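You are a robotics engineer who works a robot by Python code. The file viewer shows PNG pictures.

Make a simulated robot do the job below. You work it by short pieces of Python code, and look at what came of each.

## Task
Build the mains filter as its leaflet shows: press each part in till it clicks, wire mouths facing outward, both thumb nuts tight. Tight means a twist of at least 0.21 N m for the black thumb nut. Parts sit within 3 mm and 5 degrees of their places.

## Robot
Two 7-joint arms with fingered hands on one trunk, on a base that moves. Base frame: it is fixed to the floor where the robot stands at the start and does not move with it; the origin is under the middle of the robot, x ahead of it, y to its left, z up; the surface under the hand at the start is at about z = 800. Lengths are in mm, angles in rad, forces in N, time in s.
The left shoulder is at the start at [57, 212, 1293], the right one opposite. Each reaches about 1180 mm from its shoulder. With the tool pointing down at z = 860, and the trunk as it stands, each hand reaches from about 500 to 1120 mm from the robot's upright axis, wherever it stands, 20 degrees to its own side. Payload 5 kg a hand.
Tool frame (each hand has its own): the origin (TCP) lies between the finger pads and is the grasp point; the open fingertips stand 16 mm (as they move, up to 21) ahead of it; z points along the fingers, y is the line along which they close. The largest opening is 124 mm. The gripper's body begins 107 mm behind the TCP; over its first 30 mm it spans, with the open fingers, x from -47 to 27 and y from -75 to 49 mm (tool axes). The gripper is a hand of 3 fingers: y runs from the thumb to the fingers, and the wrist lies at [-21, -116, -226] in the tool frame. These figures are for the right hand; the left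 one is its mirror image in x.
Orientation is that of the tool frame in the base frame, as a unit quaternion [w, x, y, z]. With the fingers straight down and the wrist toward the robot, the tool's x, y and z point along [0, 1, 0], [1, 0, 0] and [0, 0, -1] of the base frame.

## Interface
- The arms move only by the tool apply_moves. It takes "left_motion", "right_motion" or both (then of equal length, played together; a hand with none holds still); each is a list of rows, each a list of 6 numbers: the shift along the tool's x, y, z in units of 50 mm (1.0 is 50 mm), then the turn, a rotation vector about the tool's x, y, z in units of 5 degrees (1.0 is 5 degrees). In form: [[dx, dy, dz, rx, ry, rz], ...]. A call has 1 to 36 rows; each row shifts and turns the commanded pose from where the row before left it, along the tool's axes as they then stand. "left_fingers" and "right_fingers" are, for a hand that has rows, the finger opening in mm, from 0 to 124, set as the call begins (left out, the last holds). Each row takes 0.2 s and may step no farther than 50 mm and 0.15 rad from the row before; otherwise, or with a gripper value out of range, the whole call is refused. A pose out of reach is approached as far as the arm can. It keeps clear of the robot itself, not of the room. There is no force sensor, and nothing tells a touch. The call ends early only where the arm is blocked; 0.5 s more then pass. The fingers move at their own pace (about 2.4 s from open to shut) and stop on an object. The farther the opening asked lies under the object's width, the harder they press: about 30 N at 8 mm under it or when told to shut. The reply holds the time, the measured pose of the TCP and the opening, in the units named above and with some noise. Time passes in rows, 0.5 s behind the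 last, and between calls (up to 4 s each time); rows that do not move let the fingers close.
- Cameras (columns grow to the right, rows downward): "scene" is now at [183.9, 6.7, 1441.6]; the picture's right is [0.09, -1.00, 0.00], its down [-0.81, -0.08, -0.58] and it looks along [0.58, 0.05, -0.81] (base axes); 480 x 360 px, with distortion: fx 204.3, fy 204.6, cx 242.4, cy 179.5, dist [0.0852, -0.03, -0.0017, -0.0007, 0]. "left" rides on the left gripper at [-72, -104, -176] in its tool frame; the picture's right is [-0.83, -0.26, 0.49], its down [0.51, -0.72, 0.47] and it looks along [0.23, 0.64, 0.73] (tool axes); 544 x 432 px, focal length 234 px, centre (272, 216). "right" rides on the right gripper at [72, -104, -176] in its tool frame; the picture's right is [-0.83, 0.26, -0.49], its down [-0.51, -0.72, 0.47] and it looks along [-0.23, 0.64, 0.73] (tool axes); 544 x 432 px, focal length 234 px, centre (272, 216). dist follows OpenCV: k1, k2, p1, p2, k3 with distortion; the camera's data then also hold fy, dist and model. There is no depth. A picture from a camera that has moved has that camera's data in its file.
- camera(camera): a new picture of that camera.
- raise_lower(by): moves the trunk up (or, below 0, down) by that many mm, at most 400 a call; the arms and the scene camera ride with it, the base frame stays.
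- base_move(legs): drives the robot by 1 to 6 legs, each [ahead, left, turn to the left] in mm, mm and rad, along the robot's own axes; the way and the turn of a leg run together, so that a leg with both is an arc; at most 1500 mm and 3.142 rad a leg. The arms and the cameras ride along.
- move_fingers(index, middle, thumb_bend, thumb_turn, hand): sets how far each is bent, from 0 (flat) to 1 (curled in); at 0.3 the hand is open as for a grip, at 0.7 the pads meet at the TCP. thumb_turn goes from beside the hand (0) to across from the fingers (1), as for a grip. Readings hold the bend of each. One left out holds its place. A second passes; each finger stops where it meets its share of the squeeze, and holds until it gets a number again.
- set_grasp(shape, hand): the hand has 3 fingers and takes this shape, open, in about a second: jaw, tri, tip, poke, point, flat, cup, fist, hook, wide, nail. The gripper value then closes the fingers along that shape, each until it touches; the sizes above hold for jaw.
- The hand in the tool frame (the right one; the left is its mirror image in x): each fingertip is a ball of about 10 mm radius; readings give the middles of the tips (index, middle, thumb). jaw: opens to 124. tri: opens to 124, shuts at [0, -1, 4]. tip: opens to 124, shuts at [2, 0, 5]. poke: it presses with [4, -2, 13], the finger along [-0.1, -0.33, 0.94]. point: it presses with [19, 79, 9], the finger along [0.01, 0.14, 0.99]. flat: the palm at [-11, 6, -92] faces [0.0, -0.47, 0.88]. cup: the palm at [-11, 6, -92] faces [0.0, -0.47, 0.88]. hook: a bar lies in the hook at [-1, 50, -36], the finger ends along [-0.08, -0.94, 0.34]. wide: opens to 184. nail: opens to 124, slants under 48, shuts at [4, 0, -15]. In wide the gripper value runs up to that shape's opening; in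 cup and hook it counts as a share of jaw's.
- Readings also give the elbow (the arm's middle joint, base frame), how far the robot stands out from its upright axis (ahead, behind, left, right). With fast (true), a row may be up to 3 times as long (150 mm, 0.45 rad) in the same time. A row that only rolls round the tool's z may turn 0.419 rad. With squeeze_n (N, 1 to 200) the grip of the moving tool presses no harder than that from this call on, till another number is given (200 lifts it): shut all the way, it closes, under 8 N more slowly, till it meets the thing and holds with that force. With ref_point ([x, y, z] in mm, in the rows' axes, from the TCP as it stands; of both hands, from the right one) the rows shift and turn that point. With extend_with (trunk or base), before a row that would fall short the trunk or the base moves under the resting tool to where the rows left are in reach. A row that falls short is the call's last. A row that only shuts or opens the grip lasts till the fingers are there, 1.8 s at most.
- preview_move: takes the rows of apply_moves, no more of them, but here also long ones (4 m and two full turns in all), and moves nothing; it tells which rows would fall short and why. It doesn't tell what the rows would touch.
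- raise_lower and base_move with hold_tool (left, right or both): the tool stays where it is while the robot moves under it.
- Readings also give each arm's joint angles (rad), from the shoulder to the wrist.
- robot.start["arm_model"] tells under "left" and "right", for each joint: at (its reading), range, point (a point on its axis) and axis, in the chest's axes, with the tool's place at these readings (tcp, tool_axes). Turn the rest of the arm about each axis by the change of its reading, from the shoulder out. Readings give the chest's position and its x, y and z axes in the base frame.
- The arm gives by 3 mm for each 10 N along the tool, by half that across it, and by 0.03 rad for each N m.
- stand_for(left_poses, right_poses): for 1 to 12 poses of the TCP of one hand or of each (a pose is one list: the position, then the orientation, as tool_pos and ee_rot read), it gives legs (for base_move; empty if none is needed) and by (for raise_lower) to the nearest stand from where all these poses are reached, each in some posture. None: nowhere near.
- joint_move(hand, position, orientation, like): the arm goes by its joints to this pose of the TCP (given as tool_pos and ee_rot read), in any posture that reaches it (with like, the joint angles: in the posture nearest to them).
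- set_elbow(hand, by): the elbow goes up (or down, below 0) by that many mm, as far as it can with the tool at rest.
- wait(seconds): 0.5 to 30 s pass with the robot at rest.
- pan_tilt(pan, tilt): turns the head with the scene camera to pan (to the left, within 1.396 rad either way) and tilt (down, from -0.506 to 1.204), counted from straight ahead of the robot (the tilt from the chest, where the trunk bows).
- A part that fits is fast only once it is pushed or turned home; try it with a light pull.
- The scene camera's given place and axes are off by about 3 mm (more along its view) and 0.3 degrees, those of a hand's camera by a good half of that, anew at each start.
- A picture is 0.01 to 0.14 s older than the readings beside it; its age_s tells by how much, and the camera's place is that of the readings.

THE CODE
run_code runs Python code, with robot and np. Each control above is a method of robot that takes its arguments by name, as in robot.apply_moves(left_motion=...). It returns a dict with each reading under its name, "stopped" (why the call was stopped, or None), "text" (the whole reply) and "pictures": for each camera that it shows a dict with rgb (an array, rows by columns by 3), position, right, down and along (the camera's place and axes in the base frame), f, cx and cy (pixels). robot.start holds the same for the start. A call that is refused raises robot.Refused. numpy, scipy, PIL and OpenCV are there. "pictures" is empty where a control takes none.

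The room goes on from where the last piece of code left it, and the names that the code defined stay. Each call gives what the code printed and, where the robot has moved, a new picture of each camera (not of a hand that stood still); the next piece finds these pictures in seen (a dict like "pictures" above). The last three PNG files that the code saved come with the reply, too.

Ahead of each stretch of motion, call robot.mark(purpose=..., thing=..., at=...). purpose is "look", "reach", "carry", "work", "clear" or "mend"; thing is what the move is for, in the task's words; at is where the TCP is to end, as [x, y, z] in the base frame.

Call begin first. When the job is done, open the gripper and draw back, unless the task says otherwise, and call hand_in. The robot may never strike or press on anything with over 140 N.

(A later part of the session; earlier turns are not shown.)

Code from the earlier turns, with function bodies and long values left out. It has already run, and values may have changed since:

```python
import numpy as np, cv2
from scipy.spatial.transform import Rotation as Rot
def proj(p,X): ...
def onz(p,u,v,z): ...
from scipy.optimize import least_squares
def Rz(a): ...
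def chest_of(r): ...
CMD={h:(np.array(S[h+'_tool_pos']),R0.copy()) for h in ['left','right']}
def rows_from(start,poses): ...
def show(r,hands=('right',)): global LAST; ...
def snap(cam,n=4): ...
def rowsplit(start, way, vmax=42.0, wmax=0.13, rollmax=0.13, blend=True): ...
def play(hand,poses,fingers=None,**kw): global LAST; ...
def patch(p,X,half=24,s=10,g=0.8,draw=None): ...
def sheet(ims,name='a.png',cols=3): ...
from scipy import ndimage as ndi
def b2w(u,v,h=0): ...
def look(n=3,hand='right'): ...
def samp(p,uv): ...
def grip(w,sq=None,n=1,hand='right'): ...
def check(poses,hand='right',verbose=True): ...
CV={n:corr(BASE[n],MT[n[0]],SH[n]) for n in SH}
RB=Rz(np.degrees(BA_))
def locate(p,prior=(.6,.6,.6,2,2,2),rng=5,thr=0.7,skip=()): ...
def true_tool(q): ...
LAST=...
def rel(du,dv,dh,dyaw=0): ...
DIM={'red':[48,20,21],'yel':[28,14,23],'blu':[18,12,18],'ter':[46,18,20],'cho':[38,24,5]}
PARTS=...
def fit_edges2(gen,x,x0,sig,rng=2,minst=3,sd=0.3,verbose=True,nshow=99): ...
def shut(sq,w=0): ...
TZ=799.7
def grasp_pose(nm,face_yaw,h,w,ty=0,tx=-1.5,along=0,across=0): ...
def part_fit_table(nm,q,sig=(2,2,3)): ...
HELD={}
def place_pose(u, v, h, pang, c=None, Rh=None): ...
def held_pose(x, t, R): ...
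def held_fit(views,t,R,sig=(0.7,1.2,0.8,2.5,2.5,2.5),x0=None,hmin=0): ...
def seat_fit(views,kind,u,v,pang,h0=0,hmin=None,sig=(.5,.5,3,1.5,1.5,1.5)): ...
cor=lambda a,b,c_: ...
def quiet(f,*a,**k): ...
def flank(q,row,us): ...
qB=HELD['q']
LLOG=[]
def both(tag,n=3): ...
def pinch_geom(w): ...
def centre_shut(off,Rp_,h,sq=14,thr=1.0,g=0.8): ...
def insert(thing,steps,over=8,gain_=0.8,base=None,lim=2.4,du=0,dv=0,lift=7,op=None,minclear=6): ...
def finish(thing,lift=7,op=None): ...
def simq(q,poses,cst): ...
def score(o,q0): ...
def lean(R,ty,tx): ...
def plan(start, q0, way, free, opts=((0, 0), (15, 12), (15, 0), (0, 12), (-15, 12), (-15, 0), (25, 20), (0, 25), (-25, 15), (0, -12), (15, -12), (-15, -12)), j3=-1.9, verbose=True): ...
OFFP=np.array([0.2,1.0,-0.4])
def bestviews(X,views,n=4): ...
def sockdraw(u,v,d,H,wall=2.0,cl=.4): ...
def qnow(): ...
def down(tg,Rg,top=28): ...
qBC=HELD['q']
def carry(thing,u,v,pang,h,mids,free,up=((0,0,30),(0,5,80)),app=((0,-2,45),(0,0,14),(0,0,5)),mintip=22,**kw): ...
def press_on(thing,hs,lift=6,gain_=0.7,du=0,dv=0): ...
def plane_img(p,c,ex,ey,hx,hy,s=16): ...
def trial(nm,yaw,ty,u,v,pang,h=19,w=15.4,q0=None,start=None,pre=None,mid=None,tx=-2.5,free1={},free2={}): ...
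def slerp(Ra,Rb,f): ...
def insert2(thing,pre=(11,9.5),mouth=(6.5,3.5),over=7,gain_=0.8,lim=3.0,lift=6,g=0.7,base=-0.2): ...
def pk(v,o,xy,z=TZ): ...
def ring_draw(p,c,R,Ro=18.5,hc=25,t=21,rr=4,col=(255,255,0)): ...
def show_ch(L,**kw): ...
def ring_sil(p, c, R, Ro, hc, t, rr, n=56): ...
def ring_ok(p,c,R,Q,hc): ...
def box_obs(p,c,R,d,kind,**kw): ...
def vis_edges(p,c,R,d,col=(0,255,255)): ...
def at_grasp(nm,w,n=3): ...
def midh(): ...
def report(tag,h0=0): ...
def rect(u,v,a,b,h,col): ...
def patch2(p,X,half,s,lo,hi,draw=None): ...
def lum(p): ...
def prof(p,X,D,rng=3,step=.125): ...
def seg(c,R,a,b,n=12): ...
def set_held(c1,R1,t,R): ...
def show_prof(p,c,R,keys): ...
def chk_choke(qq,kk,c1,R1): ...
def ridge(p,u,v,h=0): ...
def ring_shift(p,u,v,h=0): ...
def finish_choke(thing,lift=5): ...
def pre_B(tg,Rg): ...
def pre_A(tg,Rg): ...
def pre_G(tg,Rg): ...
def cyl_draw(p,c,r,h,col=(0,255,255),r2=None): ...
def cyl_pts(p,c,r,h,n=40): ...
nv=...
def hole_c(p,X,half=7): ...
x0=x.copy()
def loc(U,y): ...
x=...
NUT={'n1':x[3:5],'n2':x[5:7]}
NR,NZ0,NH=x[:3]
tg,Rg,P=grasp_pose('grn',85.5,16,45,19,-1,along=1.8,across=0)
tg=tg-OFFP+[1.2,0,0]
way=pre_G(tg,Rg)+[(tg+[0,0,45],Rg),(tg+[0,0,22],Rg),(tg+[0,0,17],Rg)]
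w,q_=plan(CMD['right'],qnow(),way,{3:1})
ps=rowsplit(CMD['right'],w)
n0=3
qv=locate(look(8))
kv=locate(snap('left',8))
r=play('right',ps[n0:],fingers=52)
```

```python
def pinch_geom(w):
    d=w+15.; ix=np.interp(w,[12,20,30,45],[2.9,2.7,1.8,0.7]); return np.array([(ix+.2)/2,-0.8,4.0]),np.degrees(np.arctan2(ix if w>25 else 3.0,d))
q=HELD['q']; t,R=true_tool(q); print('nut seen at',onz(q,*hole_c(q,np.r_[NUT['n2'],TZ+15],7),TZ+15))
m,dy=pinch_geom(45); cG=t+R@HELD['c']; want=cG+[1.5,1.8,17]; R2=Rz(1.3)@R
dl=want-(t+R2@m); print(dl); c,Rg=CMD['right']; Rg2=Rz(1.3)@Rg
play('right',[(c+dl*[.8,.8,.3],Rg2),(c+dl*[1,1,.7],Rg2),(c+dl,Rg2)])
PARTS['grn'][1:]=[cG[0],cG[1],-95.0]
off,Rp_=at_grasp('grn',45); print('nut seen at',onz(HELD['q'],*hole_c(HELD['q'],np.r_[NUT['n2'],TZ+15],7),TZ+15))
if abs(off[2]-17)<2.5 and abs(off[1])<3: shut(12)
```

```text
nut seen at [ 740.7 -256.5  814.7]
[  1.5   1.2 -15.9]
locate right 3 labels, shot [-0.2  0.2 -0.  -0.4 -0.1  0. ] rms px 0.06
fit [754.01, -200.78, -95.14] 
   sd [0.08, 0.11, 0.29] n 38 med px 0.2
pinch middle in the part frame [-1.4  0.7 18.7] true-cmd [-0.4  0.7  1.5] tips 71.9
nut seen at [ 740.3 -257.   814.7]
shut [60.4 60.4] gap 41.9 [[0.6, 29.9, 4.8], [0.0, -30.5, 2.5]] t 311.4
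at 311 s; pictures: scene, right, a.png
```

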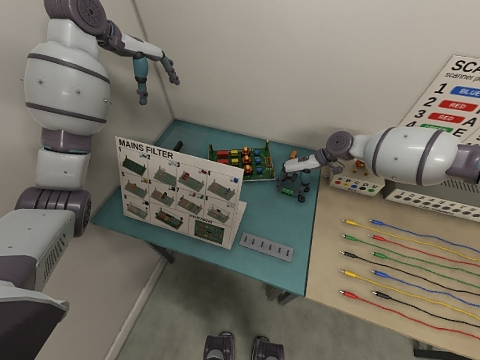

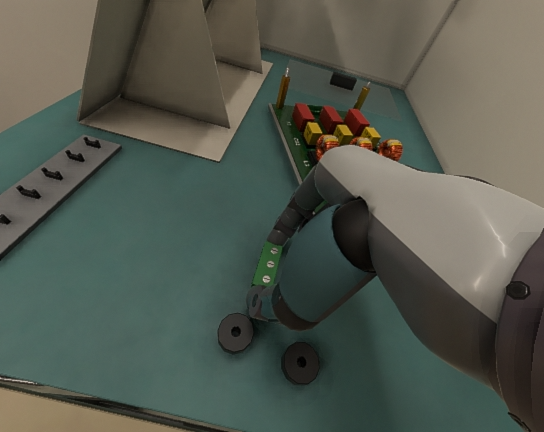

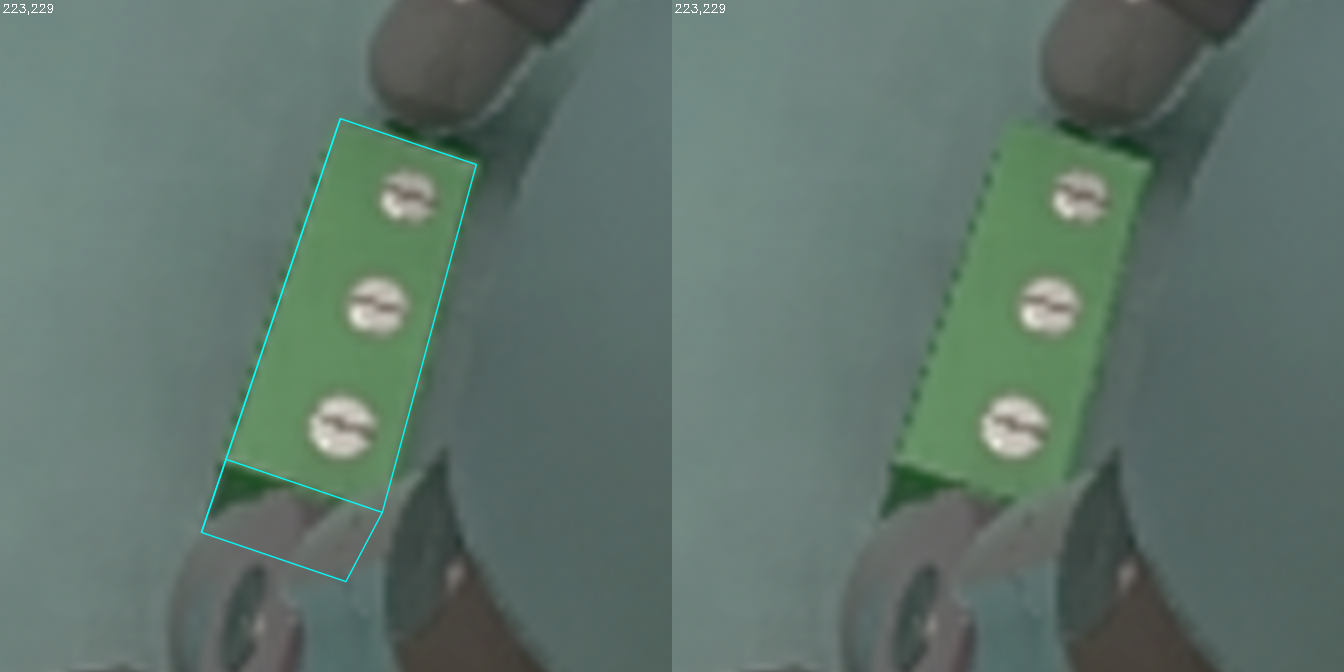

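```python
q=locate(look(6),rng=6); t,R=true_tool(q)
x=held_fit([q],t,R,sig=(1.5,1,1,3,3,3)); c1,R1=held_pose(x,t,R); print(c1,np.degrees(Rot.from_matrix(Rz(-95.14).T@R1).as_rotvec()))
print('tips',((t+np.array(LAST['right_fingertips'])[::2]@R.T-c1)@R1).round(1).tolist(), 'true-cmd',t-CMD['right'][0])
cc=c1+[0,0,12]; sheet([patch(q,cc,42,8,.6,vis_edges(q,c1,R1,DIM['grn'])),patch(q,cc,42,8,.6)],cols=2)
```

```text
locate right 3 labels, shot [-0.3  0.2 -0.1 -0.5 -0.1 -0.1] rms px 0.09
fit [-1.72, -0.58, 0.5, -2.65, 4.04, 1.02] 
   sd [0.65, 0.13, 1.11, 0.52, 1.09, 0.35] n 30 med px 0.1
[ 752.9 -197.6  800.1] [-2.6  4.   1. ]
tips [[-30.3, 1.9, 16.1], [30.0, 1.2, 21.2]] true-cmd [-0.3  0.8  1.4]
at 311 s; pictures: a.png
```

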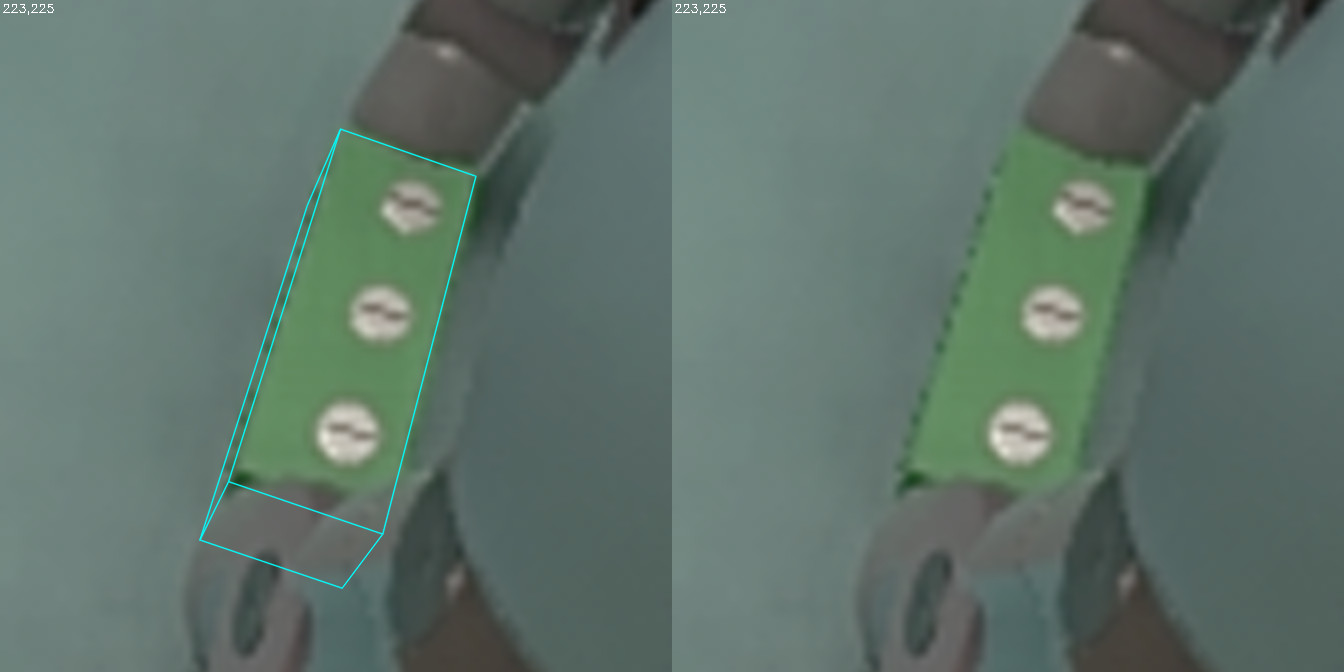

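```python
robot.mark(purpose='mend',thing='grip on the green terminal, too high',at=rel(0,0,-4)[0].tolist())
c,Rg=CMD['right']
play('right',[(c,Rg),(c+[-.3,-.3,-2],Rg),(c+[-.6,-.6,-4],Rg)],fingers=0,squeeze_n=1.0)
r=shut(12)
PARTS['grn'][1:]=[753.8,-199.3,-94.5]
off,Rp_=at_grasp('grn',45); q=HELD['q']; t,R=true_tool(q)
print('tips',((t+np.array(LAST['right_fingertips'])[::2]@R.T-(t+R@HELD['c']))@Rp_).round(1).tolist())
```

```text
shut [61.4 61.4] gap 41.5 [[0.6, 29.9, 4.8], [0.2, -31.5, 2.6]] t 313.5
locate right 3 labels, shot [ 0.1  0.6  0.5  0.4 -0.3 -1.1] rms px 0.11
fit [753.68, -198.12, -94.58] 
   sd [0.1, 0.11, 0.41] n 36 med px 0.24
pinch middle in the part frame [ 1.8  0.4 14.5] true-cmd [-0.7  0.8  1.3] tips 61.4
tips [[-28.9, 0.8, 14.3], [32.6, 0.4, 15.2]]
at 314 s; pictures: scene, right, a.png
```

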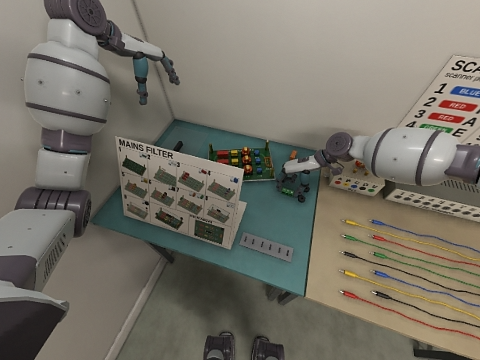

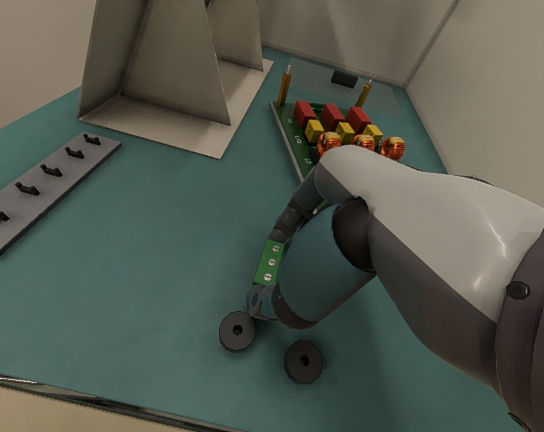

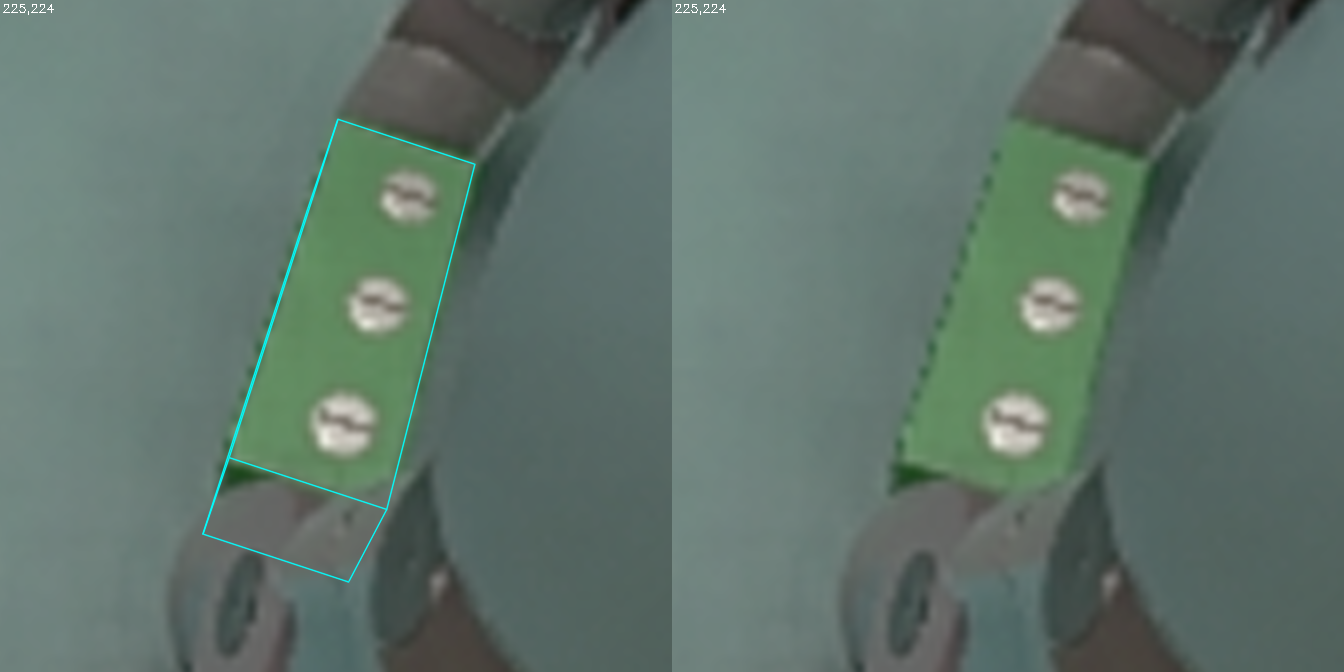

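```python
T=place_pose(-124,0,11.5,-90); Rg=CMD['right'][1]
print('mouths will face',np.degrees(np.arctan2(*(T[1]@HELD['R']@[0,-1,0])[1::-1])),'now',np.degrees(np.arctan2(*(Rg@HELD['R']@[0,-1,0])[1::-1])))
q,k=carry('green terminal',-124,0,-90,11.5,[(np.array([812,-70,930.]),slerp(Rg,T[1],.4)),(np.array([830,70,935.]),slerp(Rg,T[1],.85))],{2:1,3:1},up=((0,0,25),(8,12,80)),app=((4,-10,68),(0,0,25),(0,0,6)),mintip=50)
```

```text
mouths will face 111.35000000000002 now 175.44985551547882
lean (-15, 12) clear 32 margin 0.39 maxstep 0.31 min|j6| 0.56 [1.62, 0.22, -2.05, 1.54, 0.55, -0.73, 1.94] ok True
clear min 32 at row 14/16 sphere 8; joint margin 0.39; end q [1.62, 0.22, -2.05, 1.54, 0.55, -0.73, 1.94] elbow [ 692. -371. 1269.]
t=317.2 stopped=None
 right pos [792.7, 144.2, 843.9] gap 41.7 shape tip tips [[0.6, 29.9, 4.8], [-13.4, -2.8, -70.6], [0.2, -31.5, 2.6]]
   q [1.587, 0.23, -2.0, 1.538, 0.552, -0.757, 1.888] elbow [692.0, -376.6, 1253.0]
   err ([-0.35, 2.85, 0.37], [0.01, -0.18, 0.04]) clear 33 chest [158.2, -193.8, 1363.0]
locate right 4 labels, shot [-0.8  2.7 -0.6  1.   0.5  0. ] rms px 0.04
 cmd h 30.5 vis-cmd(uvh) [-4.35, 0.18, -0.35] fk-cmd [-2.64, 0.98, 0.53] gap 41.7 [[0.6, 29.9, 4.8], [0.2, -31.5, 2.6]]
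locate left 7 labels, shot [-0.1  0.  -0.1  0.4  0.8  0.8] rms px 0.06
fit [0.1, 0.31, -0.37, -1.06, 1.18, 0.13] 
   sd [0.24, 0.09, 0.4, 0.43, 0.46, 0.3] n 67 med px 0.15
foot [-2.32, -0.4, 11.74] tilt u,v,yaw [1.24, 1.12, 0.04]
at 318 s; pictures: scene, right, a.png
```

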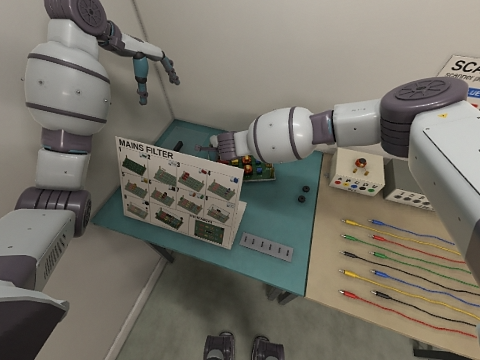

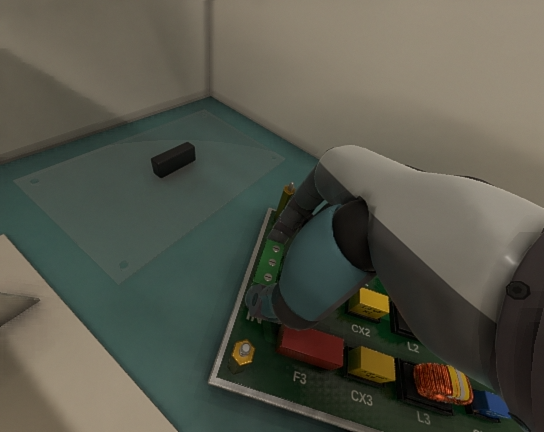

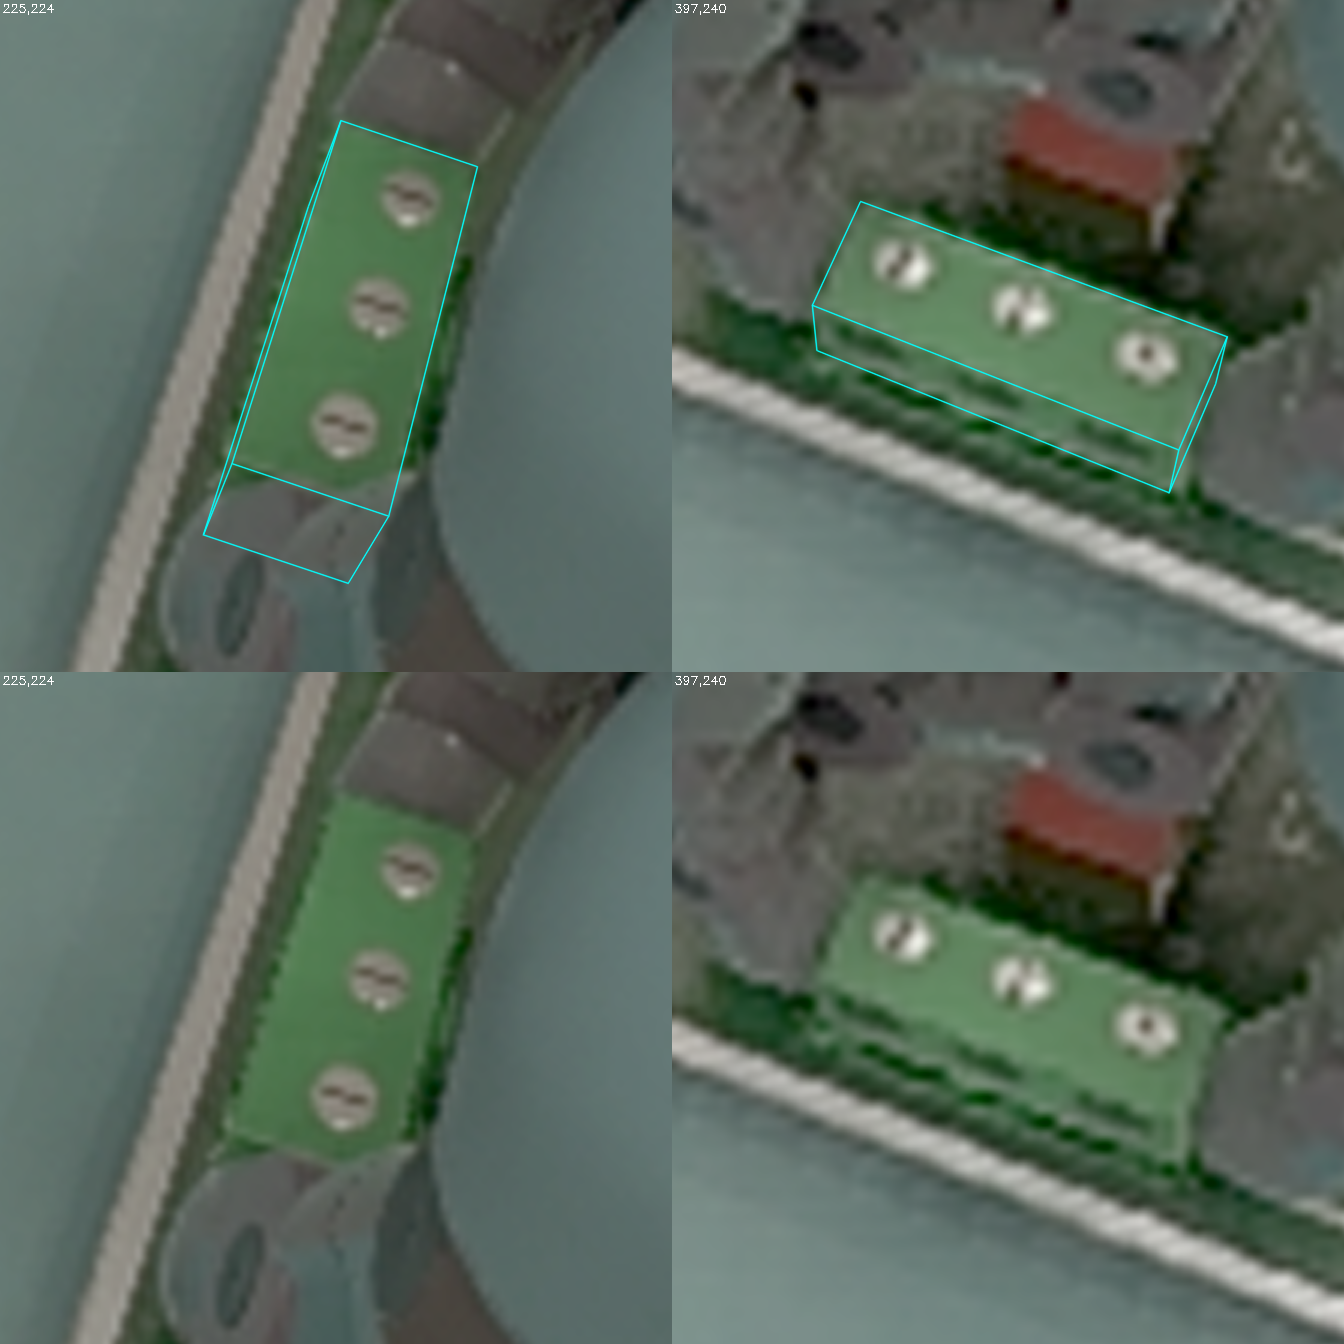

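```python
CV['grn_hover']=q; CV['grn_hoverL']=k
def best_for(X,n=3):
    L=[]
    for p in [l[1] for l in LLOG]+[v for v in CV.values() if isinstance(v,dict) and 'rgb' in v]:
        z=(X-p['position'])@p['along']
        if z<60: continue
        uv=proj(p,X)[0]
        if 45<uv[0]<(235 if True else 500) and 45<uv[1]<390: L.append((np.linalg.norm(X-p['position']),len(L),p))
    L.sort(key=lambda a:a[0]); out=[]
    for d_,_,p in L:
        if all(np.linalg.norm(p['position']-o['position'])>25 for o in out): out.append(p)
    return out[:n]
ims=[]
for u in (-124,124):
    X=b2w(u,0,3)
    for p in best_for(X): ims.append(patch(p,X,55,4,.6,[rect(u,0,23.8,51.7,6.3,(255,255,0)),rect(u,0,18.3,46.2,0,(255,0,255))]))
sheet(ims,cols=3)
```

```text
at 318 s; pictures: a.png
```

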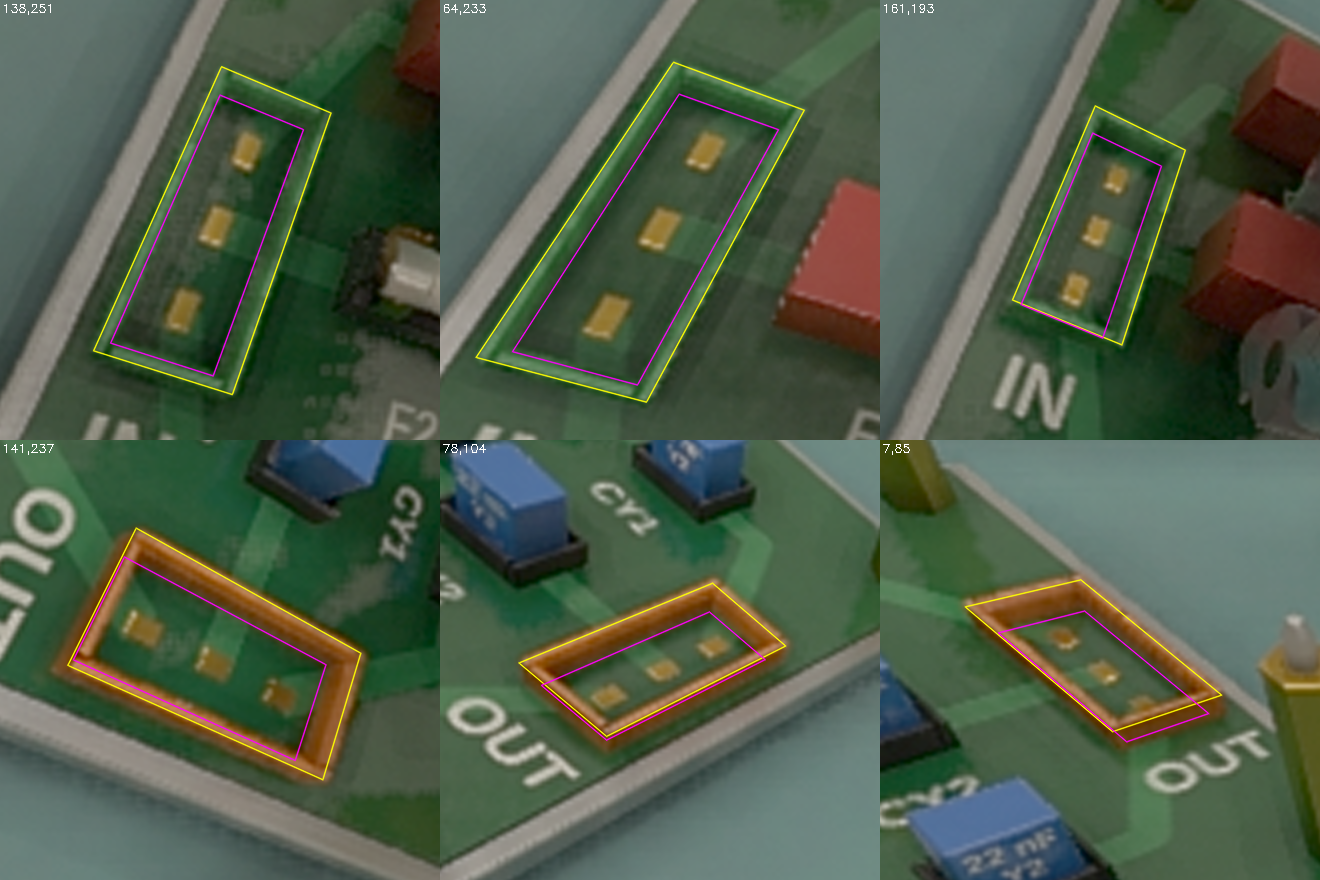

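```python
print(insert2('green terminal in IN',pre=(10.5,9),gain_=0.7,base=-0.3))
```

```text
clear min 37 at row 0/5 sphere 8; joint margin 0.55; end q [1.57, 0.22, -2.01, 1.5, 0.56, -0.74, 1.87] elbow [ 687. -372. 1247.]
locate right 4 labels, shot [-0.7  1.6 -0.9  1.   0.6  0.4] rms px 0.05
above cmd h 27.8 vis-cmd(uvh) [-3.53, -0.04, -0.82] fk-cmd [-2.21, 0.63, -0.0] gap 41.7 [[0.6, 29.9, 4.8], [0.2, -31.5, 2.6]]
   foot by hand [ 0.8 -0.2  8.5]
locate right 4 labels, shot [-0.4  2.8 -1.   1.   0.5  0.3] rms px 0.03
h 3.5 cmd h 22.3 vis-cmd(uvh) [-3.64, 1.09, -0.22] fk-cmd [-1.94, 0.61, -0.35] gap 41.7 [[0.6, 29.9, 4.8], [0.2, -31.5, 2.6]]
   lag 0.1 foot by hand [0.1 1.1 3.6]
locate right 4 labels, shot [-0.2  2.1  0.6 -0.7 -0.2  0.2] rms px 0.07
pressed cmd h 11.8 vis-cmd(uvh) [-3.27, 0.92, 4.4] fk-cmd [-2.06, 1.96, 7.94] gap 41.9 [[0.6, 29.9, 4.8], [0.0, -31.1, 2.4]]
    free fit [0.49, 0.07, -0.1, 0.51, 0.0, 0.07]
locate right 4 labels, shot [ 0.2  2.  -0.   0.2  0.1  0.5] rms px 0.03
eased cmd h 15.9 vis-cmd(uvh) [-3.55, 0.96, 1.47] fk-cmd [-3.37, 1.69, 3.33] gap 42.2 [[0.6, 29.9, 4.8], [0.2, -31.7, 3.2]]
locate right 4 labels, shot [-0.2  2.1 -0.5  0.7  0.4  0.1] rms px 0.04
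light pull cmd h 21.9 vis-cmd(uvh) [-3.22, 0.58, -0.58] fk-cmd [-3.06, 1.22, 0.84] gap 40.0 [[-0.3, 31.2, 6.8], [-0.6, -31.2, 4.5]]
    free fit [0.21, 0.2, 0.5, 0.6, -0.05, 0.13]
    hand rose 4.0
True
at 322 s; pictures: scene, right, a.png
```

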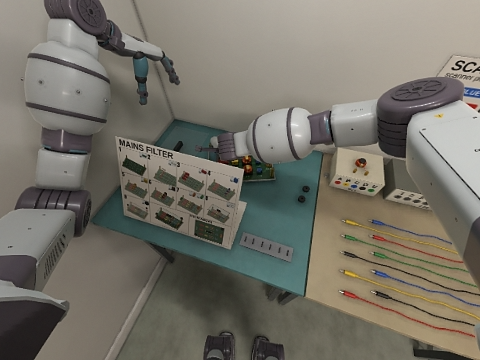

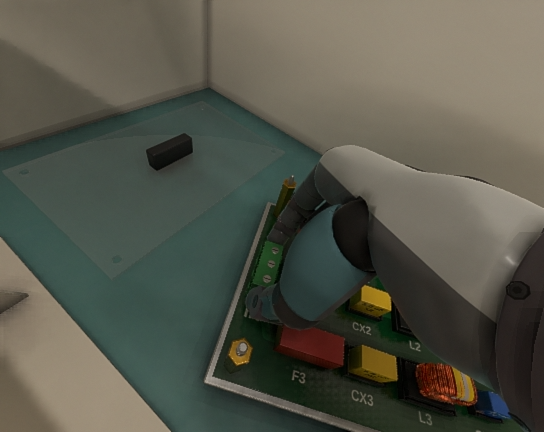

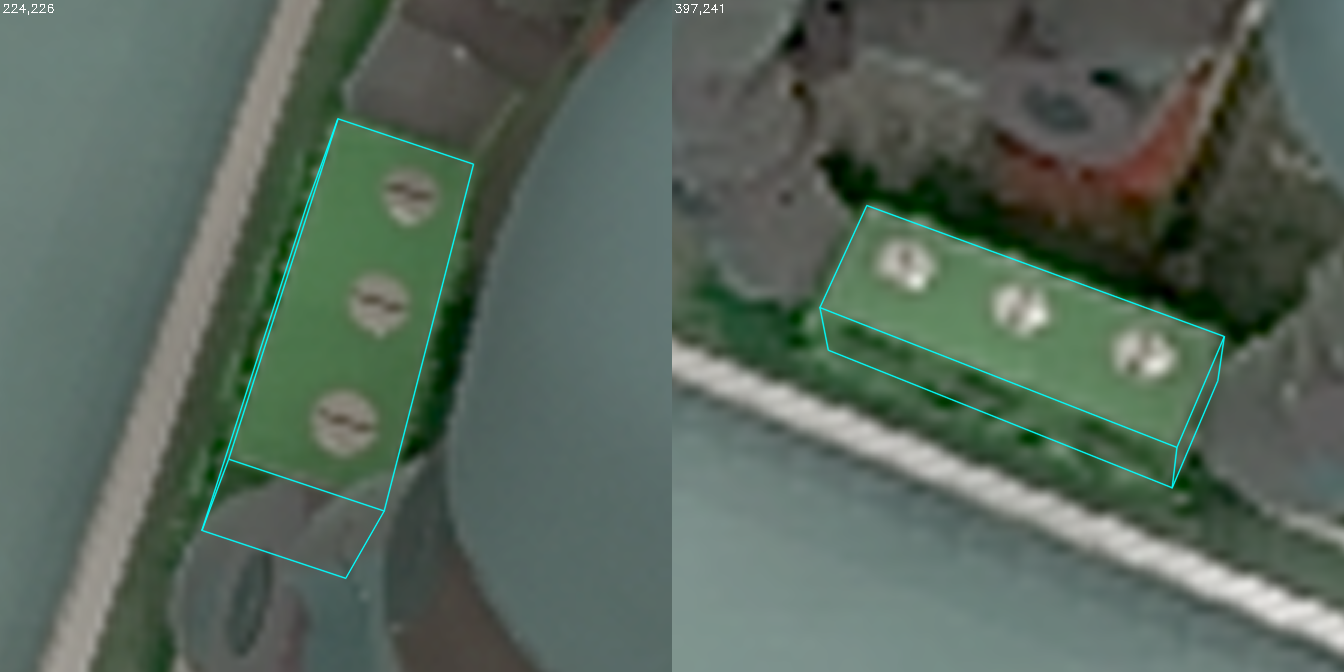

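```python
PARTS['grn'][0]='done'
CV['grn_pull']=LLOG[-1][1]; CV['grn_pullL']=LLOG[-1][2]
cc,R_=part_fit_table('ora',CV['choC']); print(PARTS['ora'])
c,Rg0=CMD['right']; cst=chest_of(LAST)
def pre_O(tg,Rg): return [(c+[0,0,6],Rg0),(c+[0,0,22],Rg0),(c+[8,-10,78],Rg0),(np.array([885,-20,935.]),slerp(Rg0,Rg,.55)),(tg+[-15,35,85],slerp(Rg0,Rg,.95))]
def yawmix(Ra,f,tot): return Rz(tot*f)@Ra
for tx in (-2.5,):
  for ty in (-15,-8,0,8,15):
    trial('ora',82.7,ty,124,0,-90,h=15.5,w=17.3,tx=tx,q0=qnow(),start=CMD['right'],pre=pre_O,mid=lambda tg,Rg,T:[(np.array([915,-165,915.]),yawmix(Rg,.33,-151.35)),(np.array([895,-125,920.]),yawmix(Rg,.66,-151.35))],free1={3:1,4:.5},free2={2:1,3:.3})
print(robot.start['arm_model']['right'][6] if isinstance(robot.start['arm_model']['right'],list) else {k:v for k,v in robot.start['arm_model']['right'].items()})
```

```text
fit [960.52, -186.47, -7.11] 
   sd [0.13, 0.07, 0.25] n 59 med px 0.13
['ora', 960.2603796653232, -186.2889467073008, -7.34390615103504]
ora yaw 82.7 ty -15 | reach 16 [54.7  0.3  0.3  0.2] end clear 55 [ 1.6  0.7 -2.1  1.4  1.8 -0.2 -0.7] | carry 26 [50.4  0.2  0.4  0.2] end clear 53 [ 1.6  0.  -2.1  0.9  1.5 -1.7  2.4] True
ora yaw 82.7 ty -8 | reach 15 [44.7  0.3  0.3  0.4] end clear 45 [ 1.5  0.7 -1.9  1.3  2.  -0.4 -0.9] | carry 26 [43.1  0.2  0.3  0.3] end clear 72 [ 1.7  0.1 -2.2  1.1  1.5 -1.6  2.5] True
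ora yaw 82.7 ty 0 | reach 15 [23.   0.4  0.4  0.5] end clear 23 [ 1.5  0.6 -1.8  1.2  2.1 -0.6 -1. ] | carry 25 [33.5  0.2  0.3  0.4] end clear 95 [ 1.7  0.1 -2.1  1.2  1.4 -1.6  2.7] True
ora yaw 82.7 ty 8 | reach 15 [-8.2  0.4  0.4  0.5] end clear -8 [ 1.4  0.6 -1.7  1.   2.2 -0.8 -1.1] | carry 26 [6.3 0.2 0.4 0.4] end clear 90 [ 1.7  0.2 -2.1  1.3  1.2 -1.6  2.8] True
ora yaw 82.7 ty 15 | reach 14 [-34.8   0.3   0.4   0.5] end clear -35 [ 1.4  0.5 -1.7  0.9  2.4 -0.9 -1.1] | carry 26 [-18.    0.1   0.6   0.1] end clear 73 [ 1.4  0.3 -1.8  1.4  0.8 -1.8  2.8] True
{'at': [0.05777, 2.11674, 0.13299, 2.26945, 1.1507, -0.69761, 1.21632], 'range': [[-1.15192, 2.96706], [-0.40143, 2.56563], [-2.56563, 2.56563], [0.03491, 2.51327], [-2.86234, 2.86234], [-2.00713, 2.00713], [-3.00197, 3.00197]], 'point': [[20.0, -128.0, 0.0], [20.0, -211.7, 0.0], [15.7, -334.4, 74.4], [40.9, -618.1, 254.1], [171.9, -554.9, 243.6], [403.7, -374.0, 182.7], [450.9, -374.0, 154.4]], 'axis': [[0.0, -1.0, 0.0], [-0.9983, 0.0, -0.0578], [-0.03, -0.8546, 0.5184], [-0.1814, 0.5147, 0.838], [0.772, 0.6024, -0.2029], [0.4822, -0.3472, 0.8043], [0.8577, -0.0001, -0.5142]], 'slides': [False, False, False, False, False, False, False], 'tcp': [595.7, -352.7, 17.2], 'tool_axes': [[0.0001, 1.0, 0.0], [0.9268, -0.0001, 0.3755], [0.3755, 0.0, -0.9268]]}
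at 322 s; pictures: none, as the robot has not moved
```

```python
tg,Rg,P=grasp_pose('ora',82.8,14.5,17.3,-6,-2.5); tg=tg-OFFP
w,q_=plan(CMD['right'],qnow(),pre_O(tg,Rg)+down(tg,Rg,top=40),{3:1,4:.5})
ps=rowsplit(CMD['right'],w,wmax=.12); print(len(ps),check(ps)); print([np.round(p[0]).tolist() for p in ps[:4]])
pv=robot.preview_move(right_motion=rows_from(CMD['right'],ps))['text']; print(pv[:200])
robot.mark(purpose='clear',thing='green terminal',at=ps[1][0].tolist())
play('right',[CMD['right']]+ps[:2],fingers=49,squeeze_n=12)
robot.mark(purpose='reach',thing='orange terminal',at=tg.tolist())
r=play('right',ps[2:],fingers=27); show(r,('right',))
off,Rp_=at_grasp('ora',17.3)
```

```text
lean (0, 25) clear 42 margin 0.35 maxstep 0.35 min|j6| 0.48 [1.51, 0.67, -1.84, 1.27, 2.0, -0.48, -0.91] ok True
clear min 36 at row 0/16 sphere 8; joint margin 0.36; end q [1.51, 0.67, -1.84, 1.27, 2.0, -0.49, -0.91] elbow [ 649. -582. 1245.]
16 35.60622937751009
[[794.0, 140.0, 858.0], [800.0, 133.0, 898.0], [811.0, 115.0, 915.0], [824.0, 91.0, 919.0]]
every row is in reach
right fingertips at the last pose, as now bent (base frame): [[968.0, -154.0, 815.0], [966.0, -194.0, 881.0], [956.0, -216.0, 814.0]]
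t=328.5 stopped=None
 right pos [961.4, -182.8, 819.2] gap 29.1 shape tip tips [[2.1, 23.0, 4.5], [-12.7, -4.4, -57.0], [0.1, -25.2, 3.7]]
   q [1.48, 0.667, -1.785, 1.262, 1.946, -0.515, -0.883] elbow [646.8, -581.6, 1235.6]
locate right 9 labels, shot [ 0.5  3.2  0.1  0.7  1.2 -0.6] rms px 0.12
fit [960.14, -185.27, -6.69] 
   sd [0.09, 0.11, 0.37] n 43 med px 0.17
pinch middle in the part frame [-0.2  3.4 15. ] true-cmd [0.3 5.4 0.1] tips 48.2
at 329 s; pictures: scene, right, a.png
```

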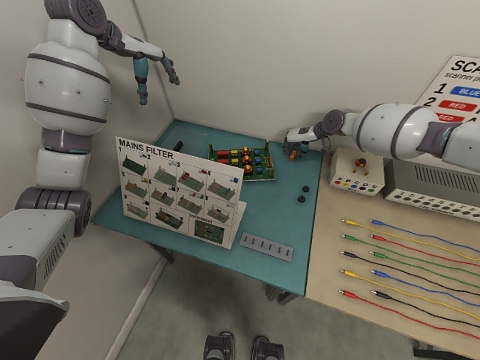

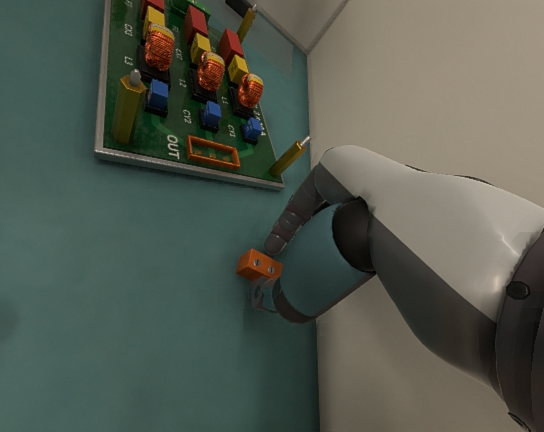

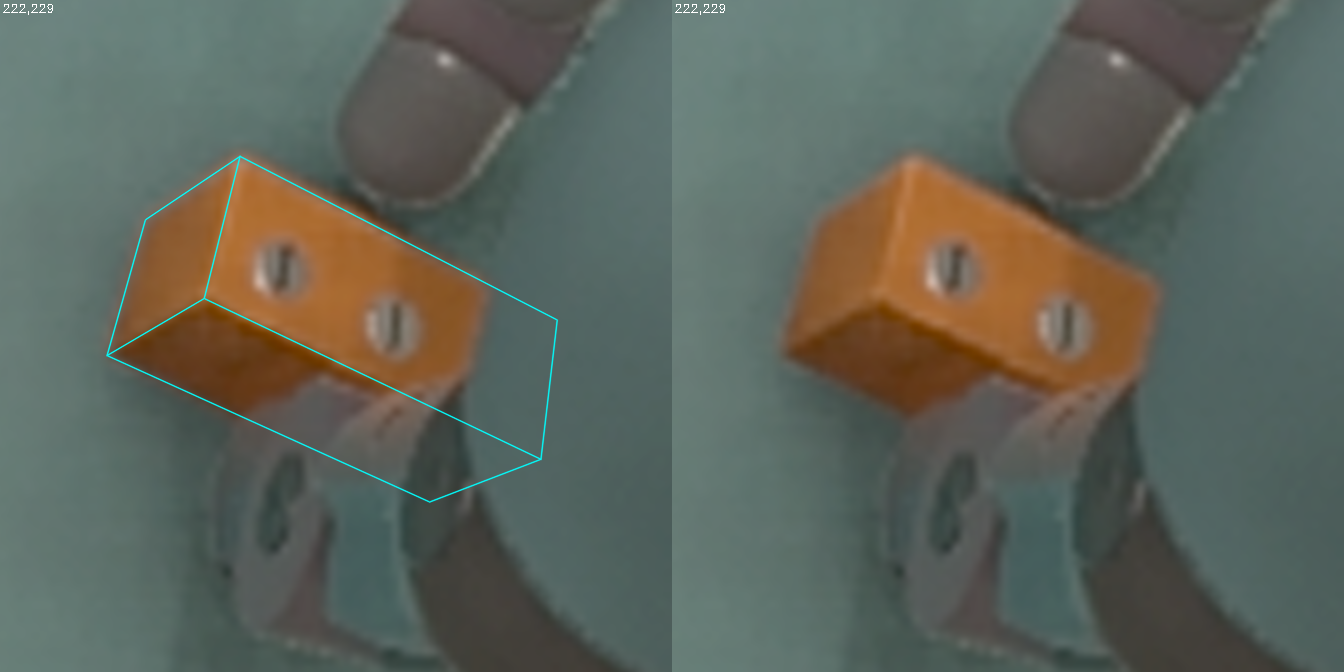

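```python
CV['ora']=HELD['q']
r=centre_shut(off,Rp_,15,sq=12,thr=1.0,g=0.55)
q=locate(look(4)); t,R=true_tool(q); x=held_fit([q],t,R,sig=(1,2,.7,2,2,3)); c1,R1=held_pose(x,t,R); print(c1)
HELD.update(c=R.T@(c1-t),R=R.T@R1)
T=place_pose(124,0,11.5,-90); Rg=CMD['right'][1]
print('mouths will face',np.degrees(np.arctan2(*(T[1]@HELD['R']@[0,1,0])[1::-1])),'now',np.degrees(np.arctan2(*(Rg@HELD['R']@[0,1,0])[1::-1])))
tot=-151.9
q,k=carry('orange terminal',124,0,-90,11.5,[(np.array([915,-165,910.]),yawmix(Rg,.33,tot)),(np.array([895,-125,915.]),yawmix(Rg,.66,tot))],{2:1,3:.3},up=((0,0,25),(-10,4,65)),app=((2,-8,62),(0,0,25),(0,0,6)),mintip=26)
```

```text
shut [33.3 33.3] gap 15.2 [[2.4, 16.0, 5.3], [0.2, -17.2, 3.5]] t 331.8
locate right 9 labels, shot [ 1.2  3.2 -0.1  0.7  1.5  0.4] rms px 0.11
fit [-0.01, 3.73, 0.4, -0.95, -1.0, 1.12] 
   sd [0.31, 0.46, 0.73, 0.52, 0.4, 0.42] n 40 med px 0.11
[ 961.3 -183.1  799.9]
mouths will face -68.64999999999996 now 84.4651817508004
lean (0, 25) clear 38 margin 0.29 maxstep 0.29 min|j6| 0.49 [1.71, 0.06, -2.21, 1.12, 1.5, -1.61, 2.61] ok True
clear min 38 at row 9/26 sphere 12; joint margin 0.29; end q [1.71, 0.06, -2.21, 1.12, 1.5, -1.61, 2.61] elbow [ 687. -296. 1307.]
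t=337.5 stopped=None
 right pos [883.2, -84.3, 846.4] gap 13.6 shape tip tips [[2.4, 16.0, 5.3], [-11.4, -3.5, -71.3], [0.1, -15.5, 2.8]]
   q [1.628, 0.098, -2.049, 1.108, 1.349, -1.71, 2.588] elbow [685.3, -313.1, 1274.5]
   err ([1.23, 1.6, 2.3], [-0.19, -0.08, -0.14]) clear 78 chest [156.6, -194.7, 1365.2]
locate right 2 labels, shot [-0.3  3.   0.   0.1  0.2  0.8] rms px 0.03
 cmd h 31.1 vis-cmd(uvh) [-3.08, 1.93, 0.76] fk-cmd [-0.76, 0.58, 2.0] gap 13.6 [[2.4, 16.0, 5.3], [0.1, -15.5, 2.8]]
locate left 17 labels, shot [ 0.1 -0.6 -0.1 -0.7 -0.1  0.3] rms px 0.05
fit [-0.33, 0.72, -0.98, -0.79, 0.59, -1.27] 
   sd [0.19, 0.35, 0.5, 0.57, 0.47, 0.45] n 57 med px 0.14
foot [-0.51, 1.58, 12.15] tilt u,v,yaw [0.61, 0.63, -1.23]
at 338 s; pictures: scene, right, a.png
```

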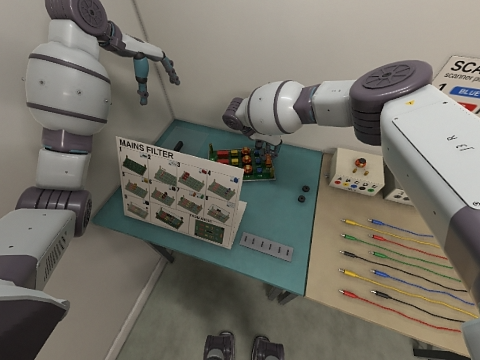

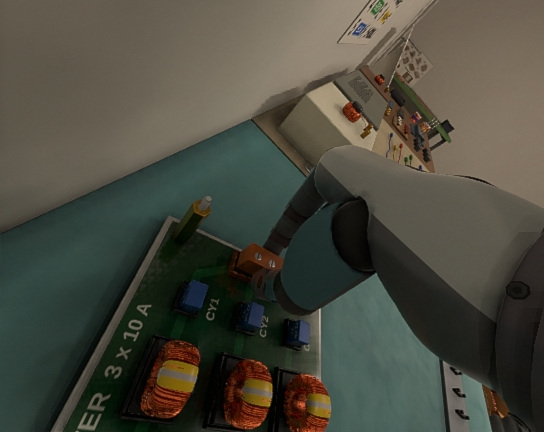

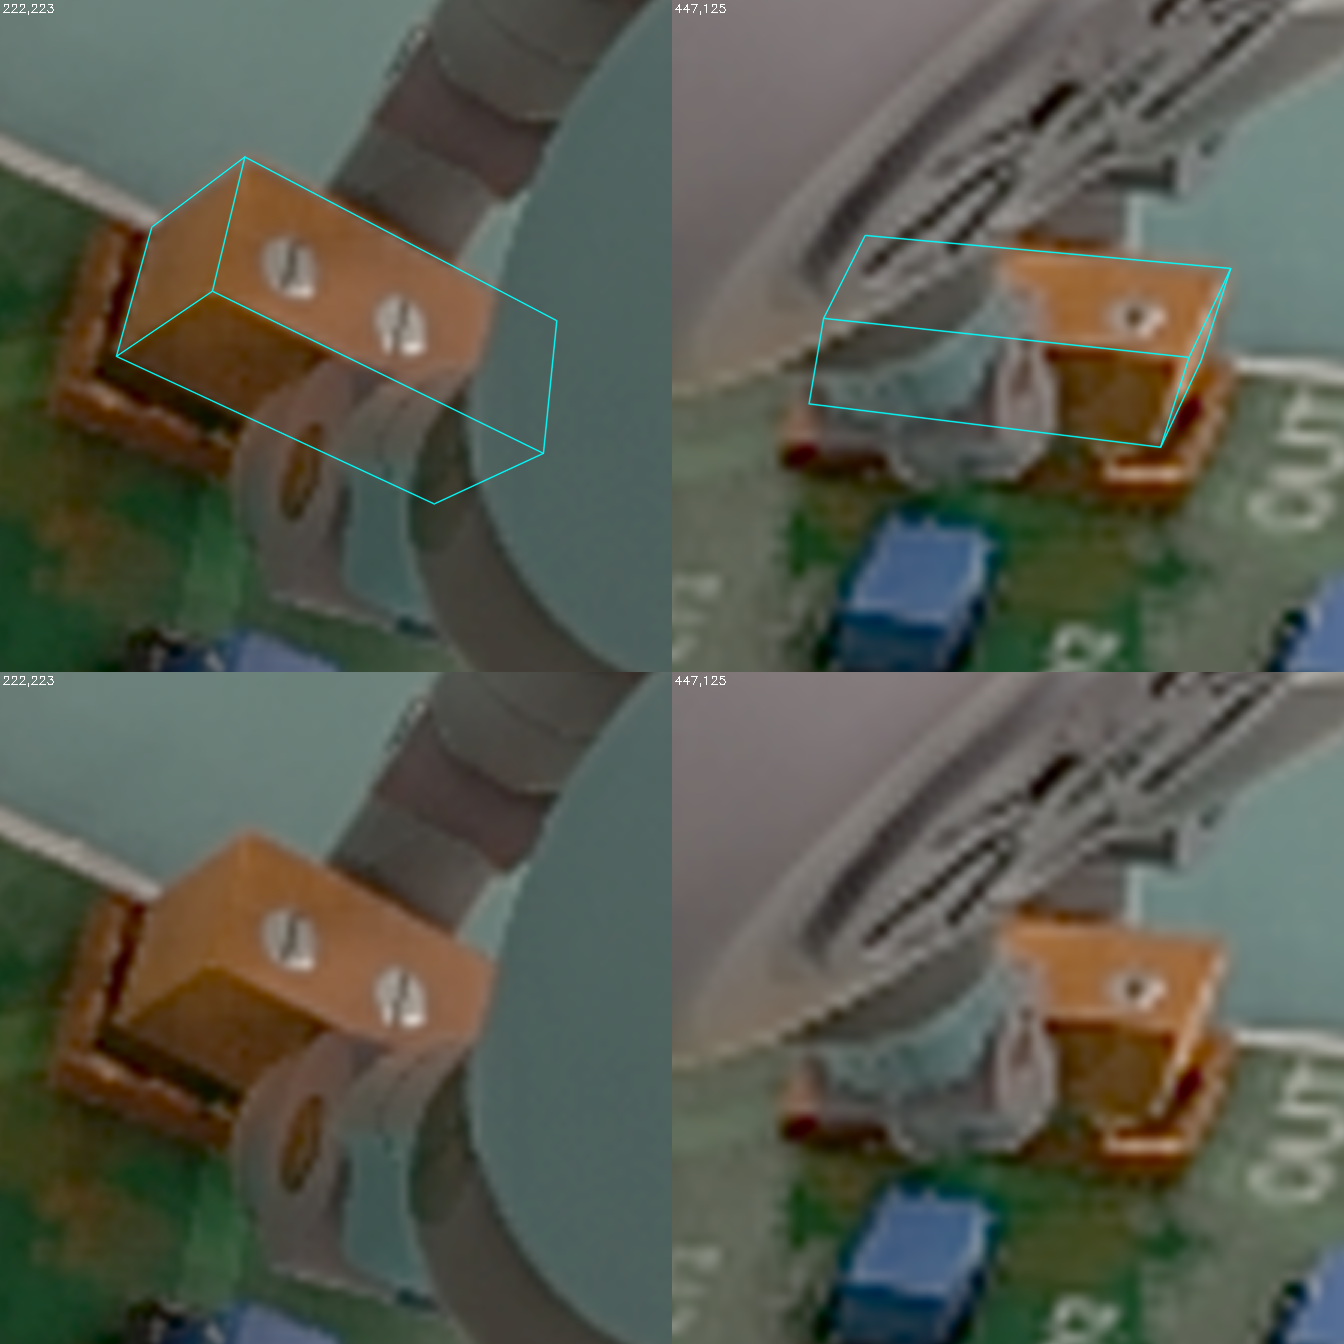

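```python
X=b2w(124,0,8); dr=[rect(124,0,23.8,51.7,6.3,(255,255,0))]
sheet([patch(q,X,40,8,.55,dr+vis_edges(q,b2w(79,52,0),RB,DIM['blu'])),patch(k,X,20,16,.55,dr),patch(q,b2w(79,26,10),40,8,.55,vis_edges(q,b2w(79,52,0),RB,DIM['blu'])+vis_edges(q,b2w(79,0,0),RB,DIM['blu'])),patch(q,b2w(128,78,30),40,8,.55,[rect(140,90,0.1,0.1,0,(255,255,0))])],cols=2)
```

```text
at 338 s; pictures: a.png
```

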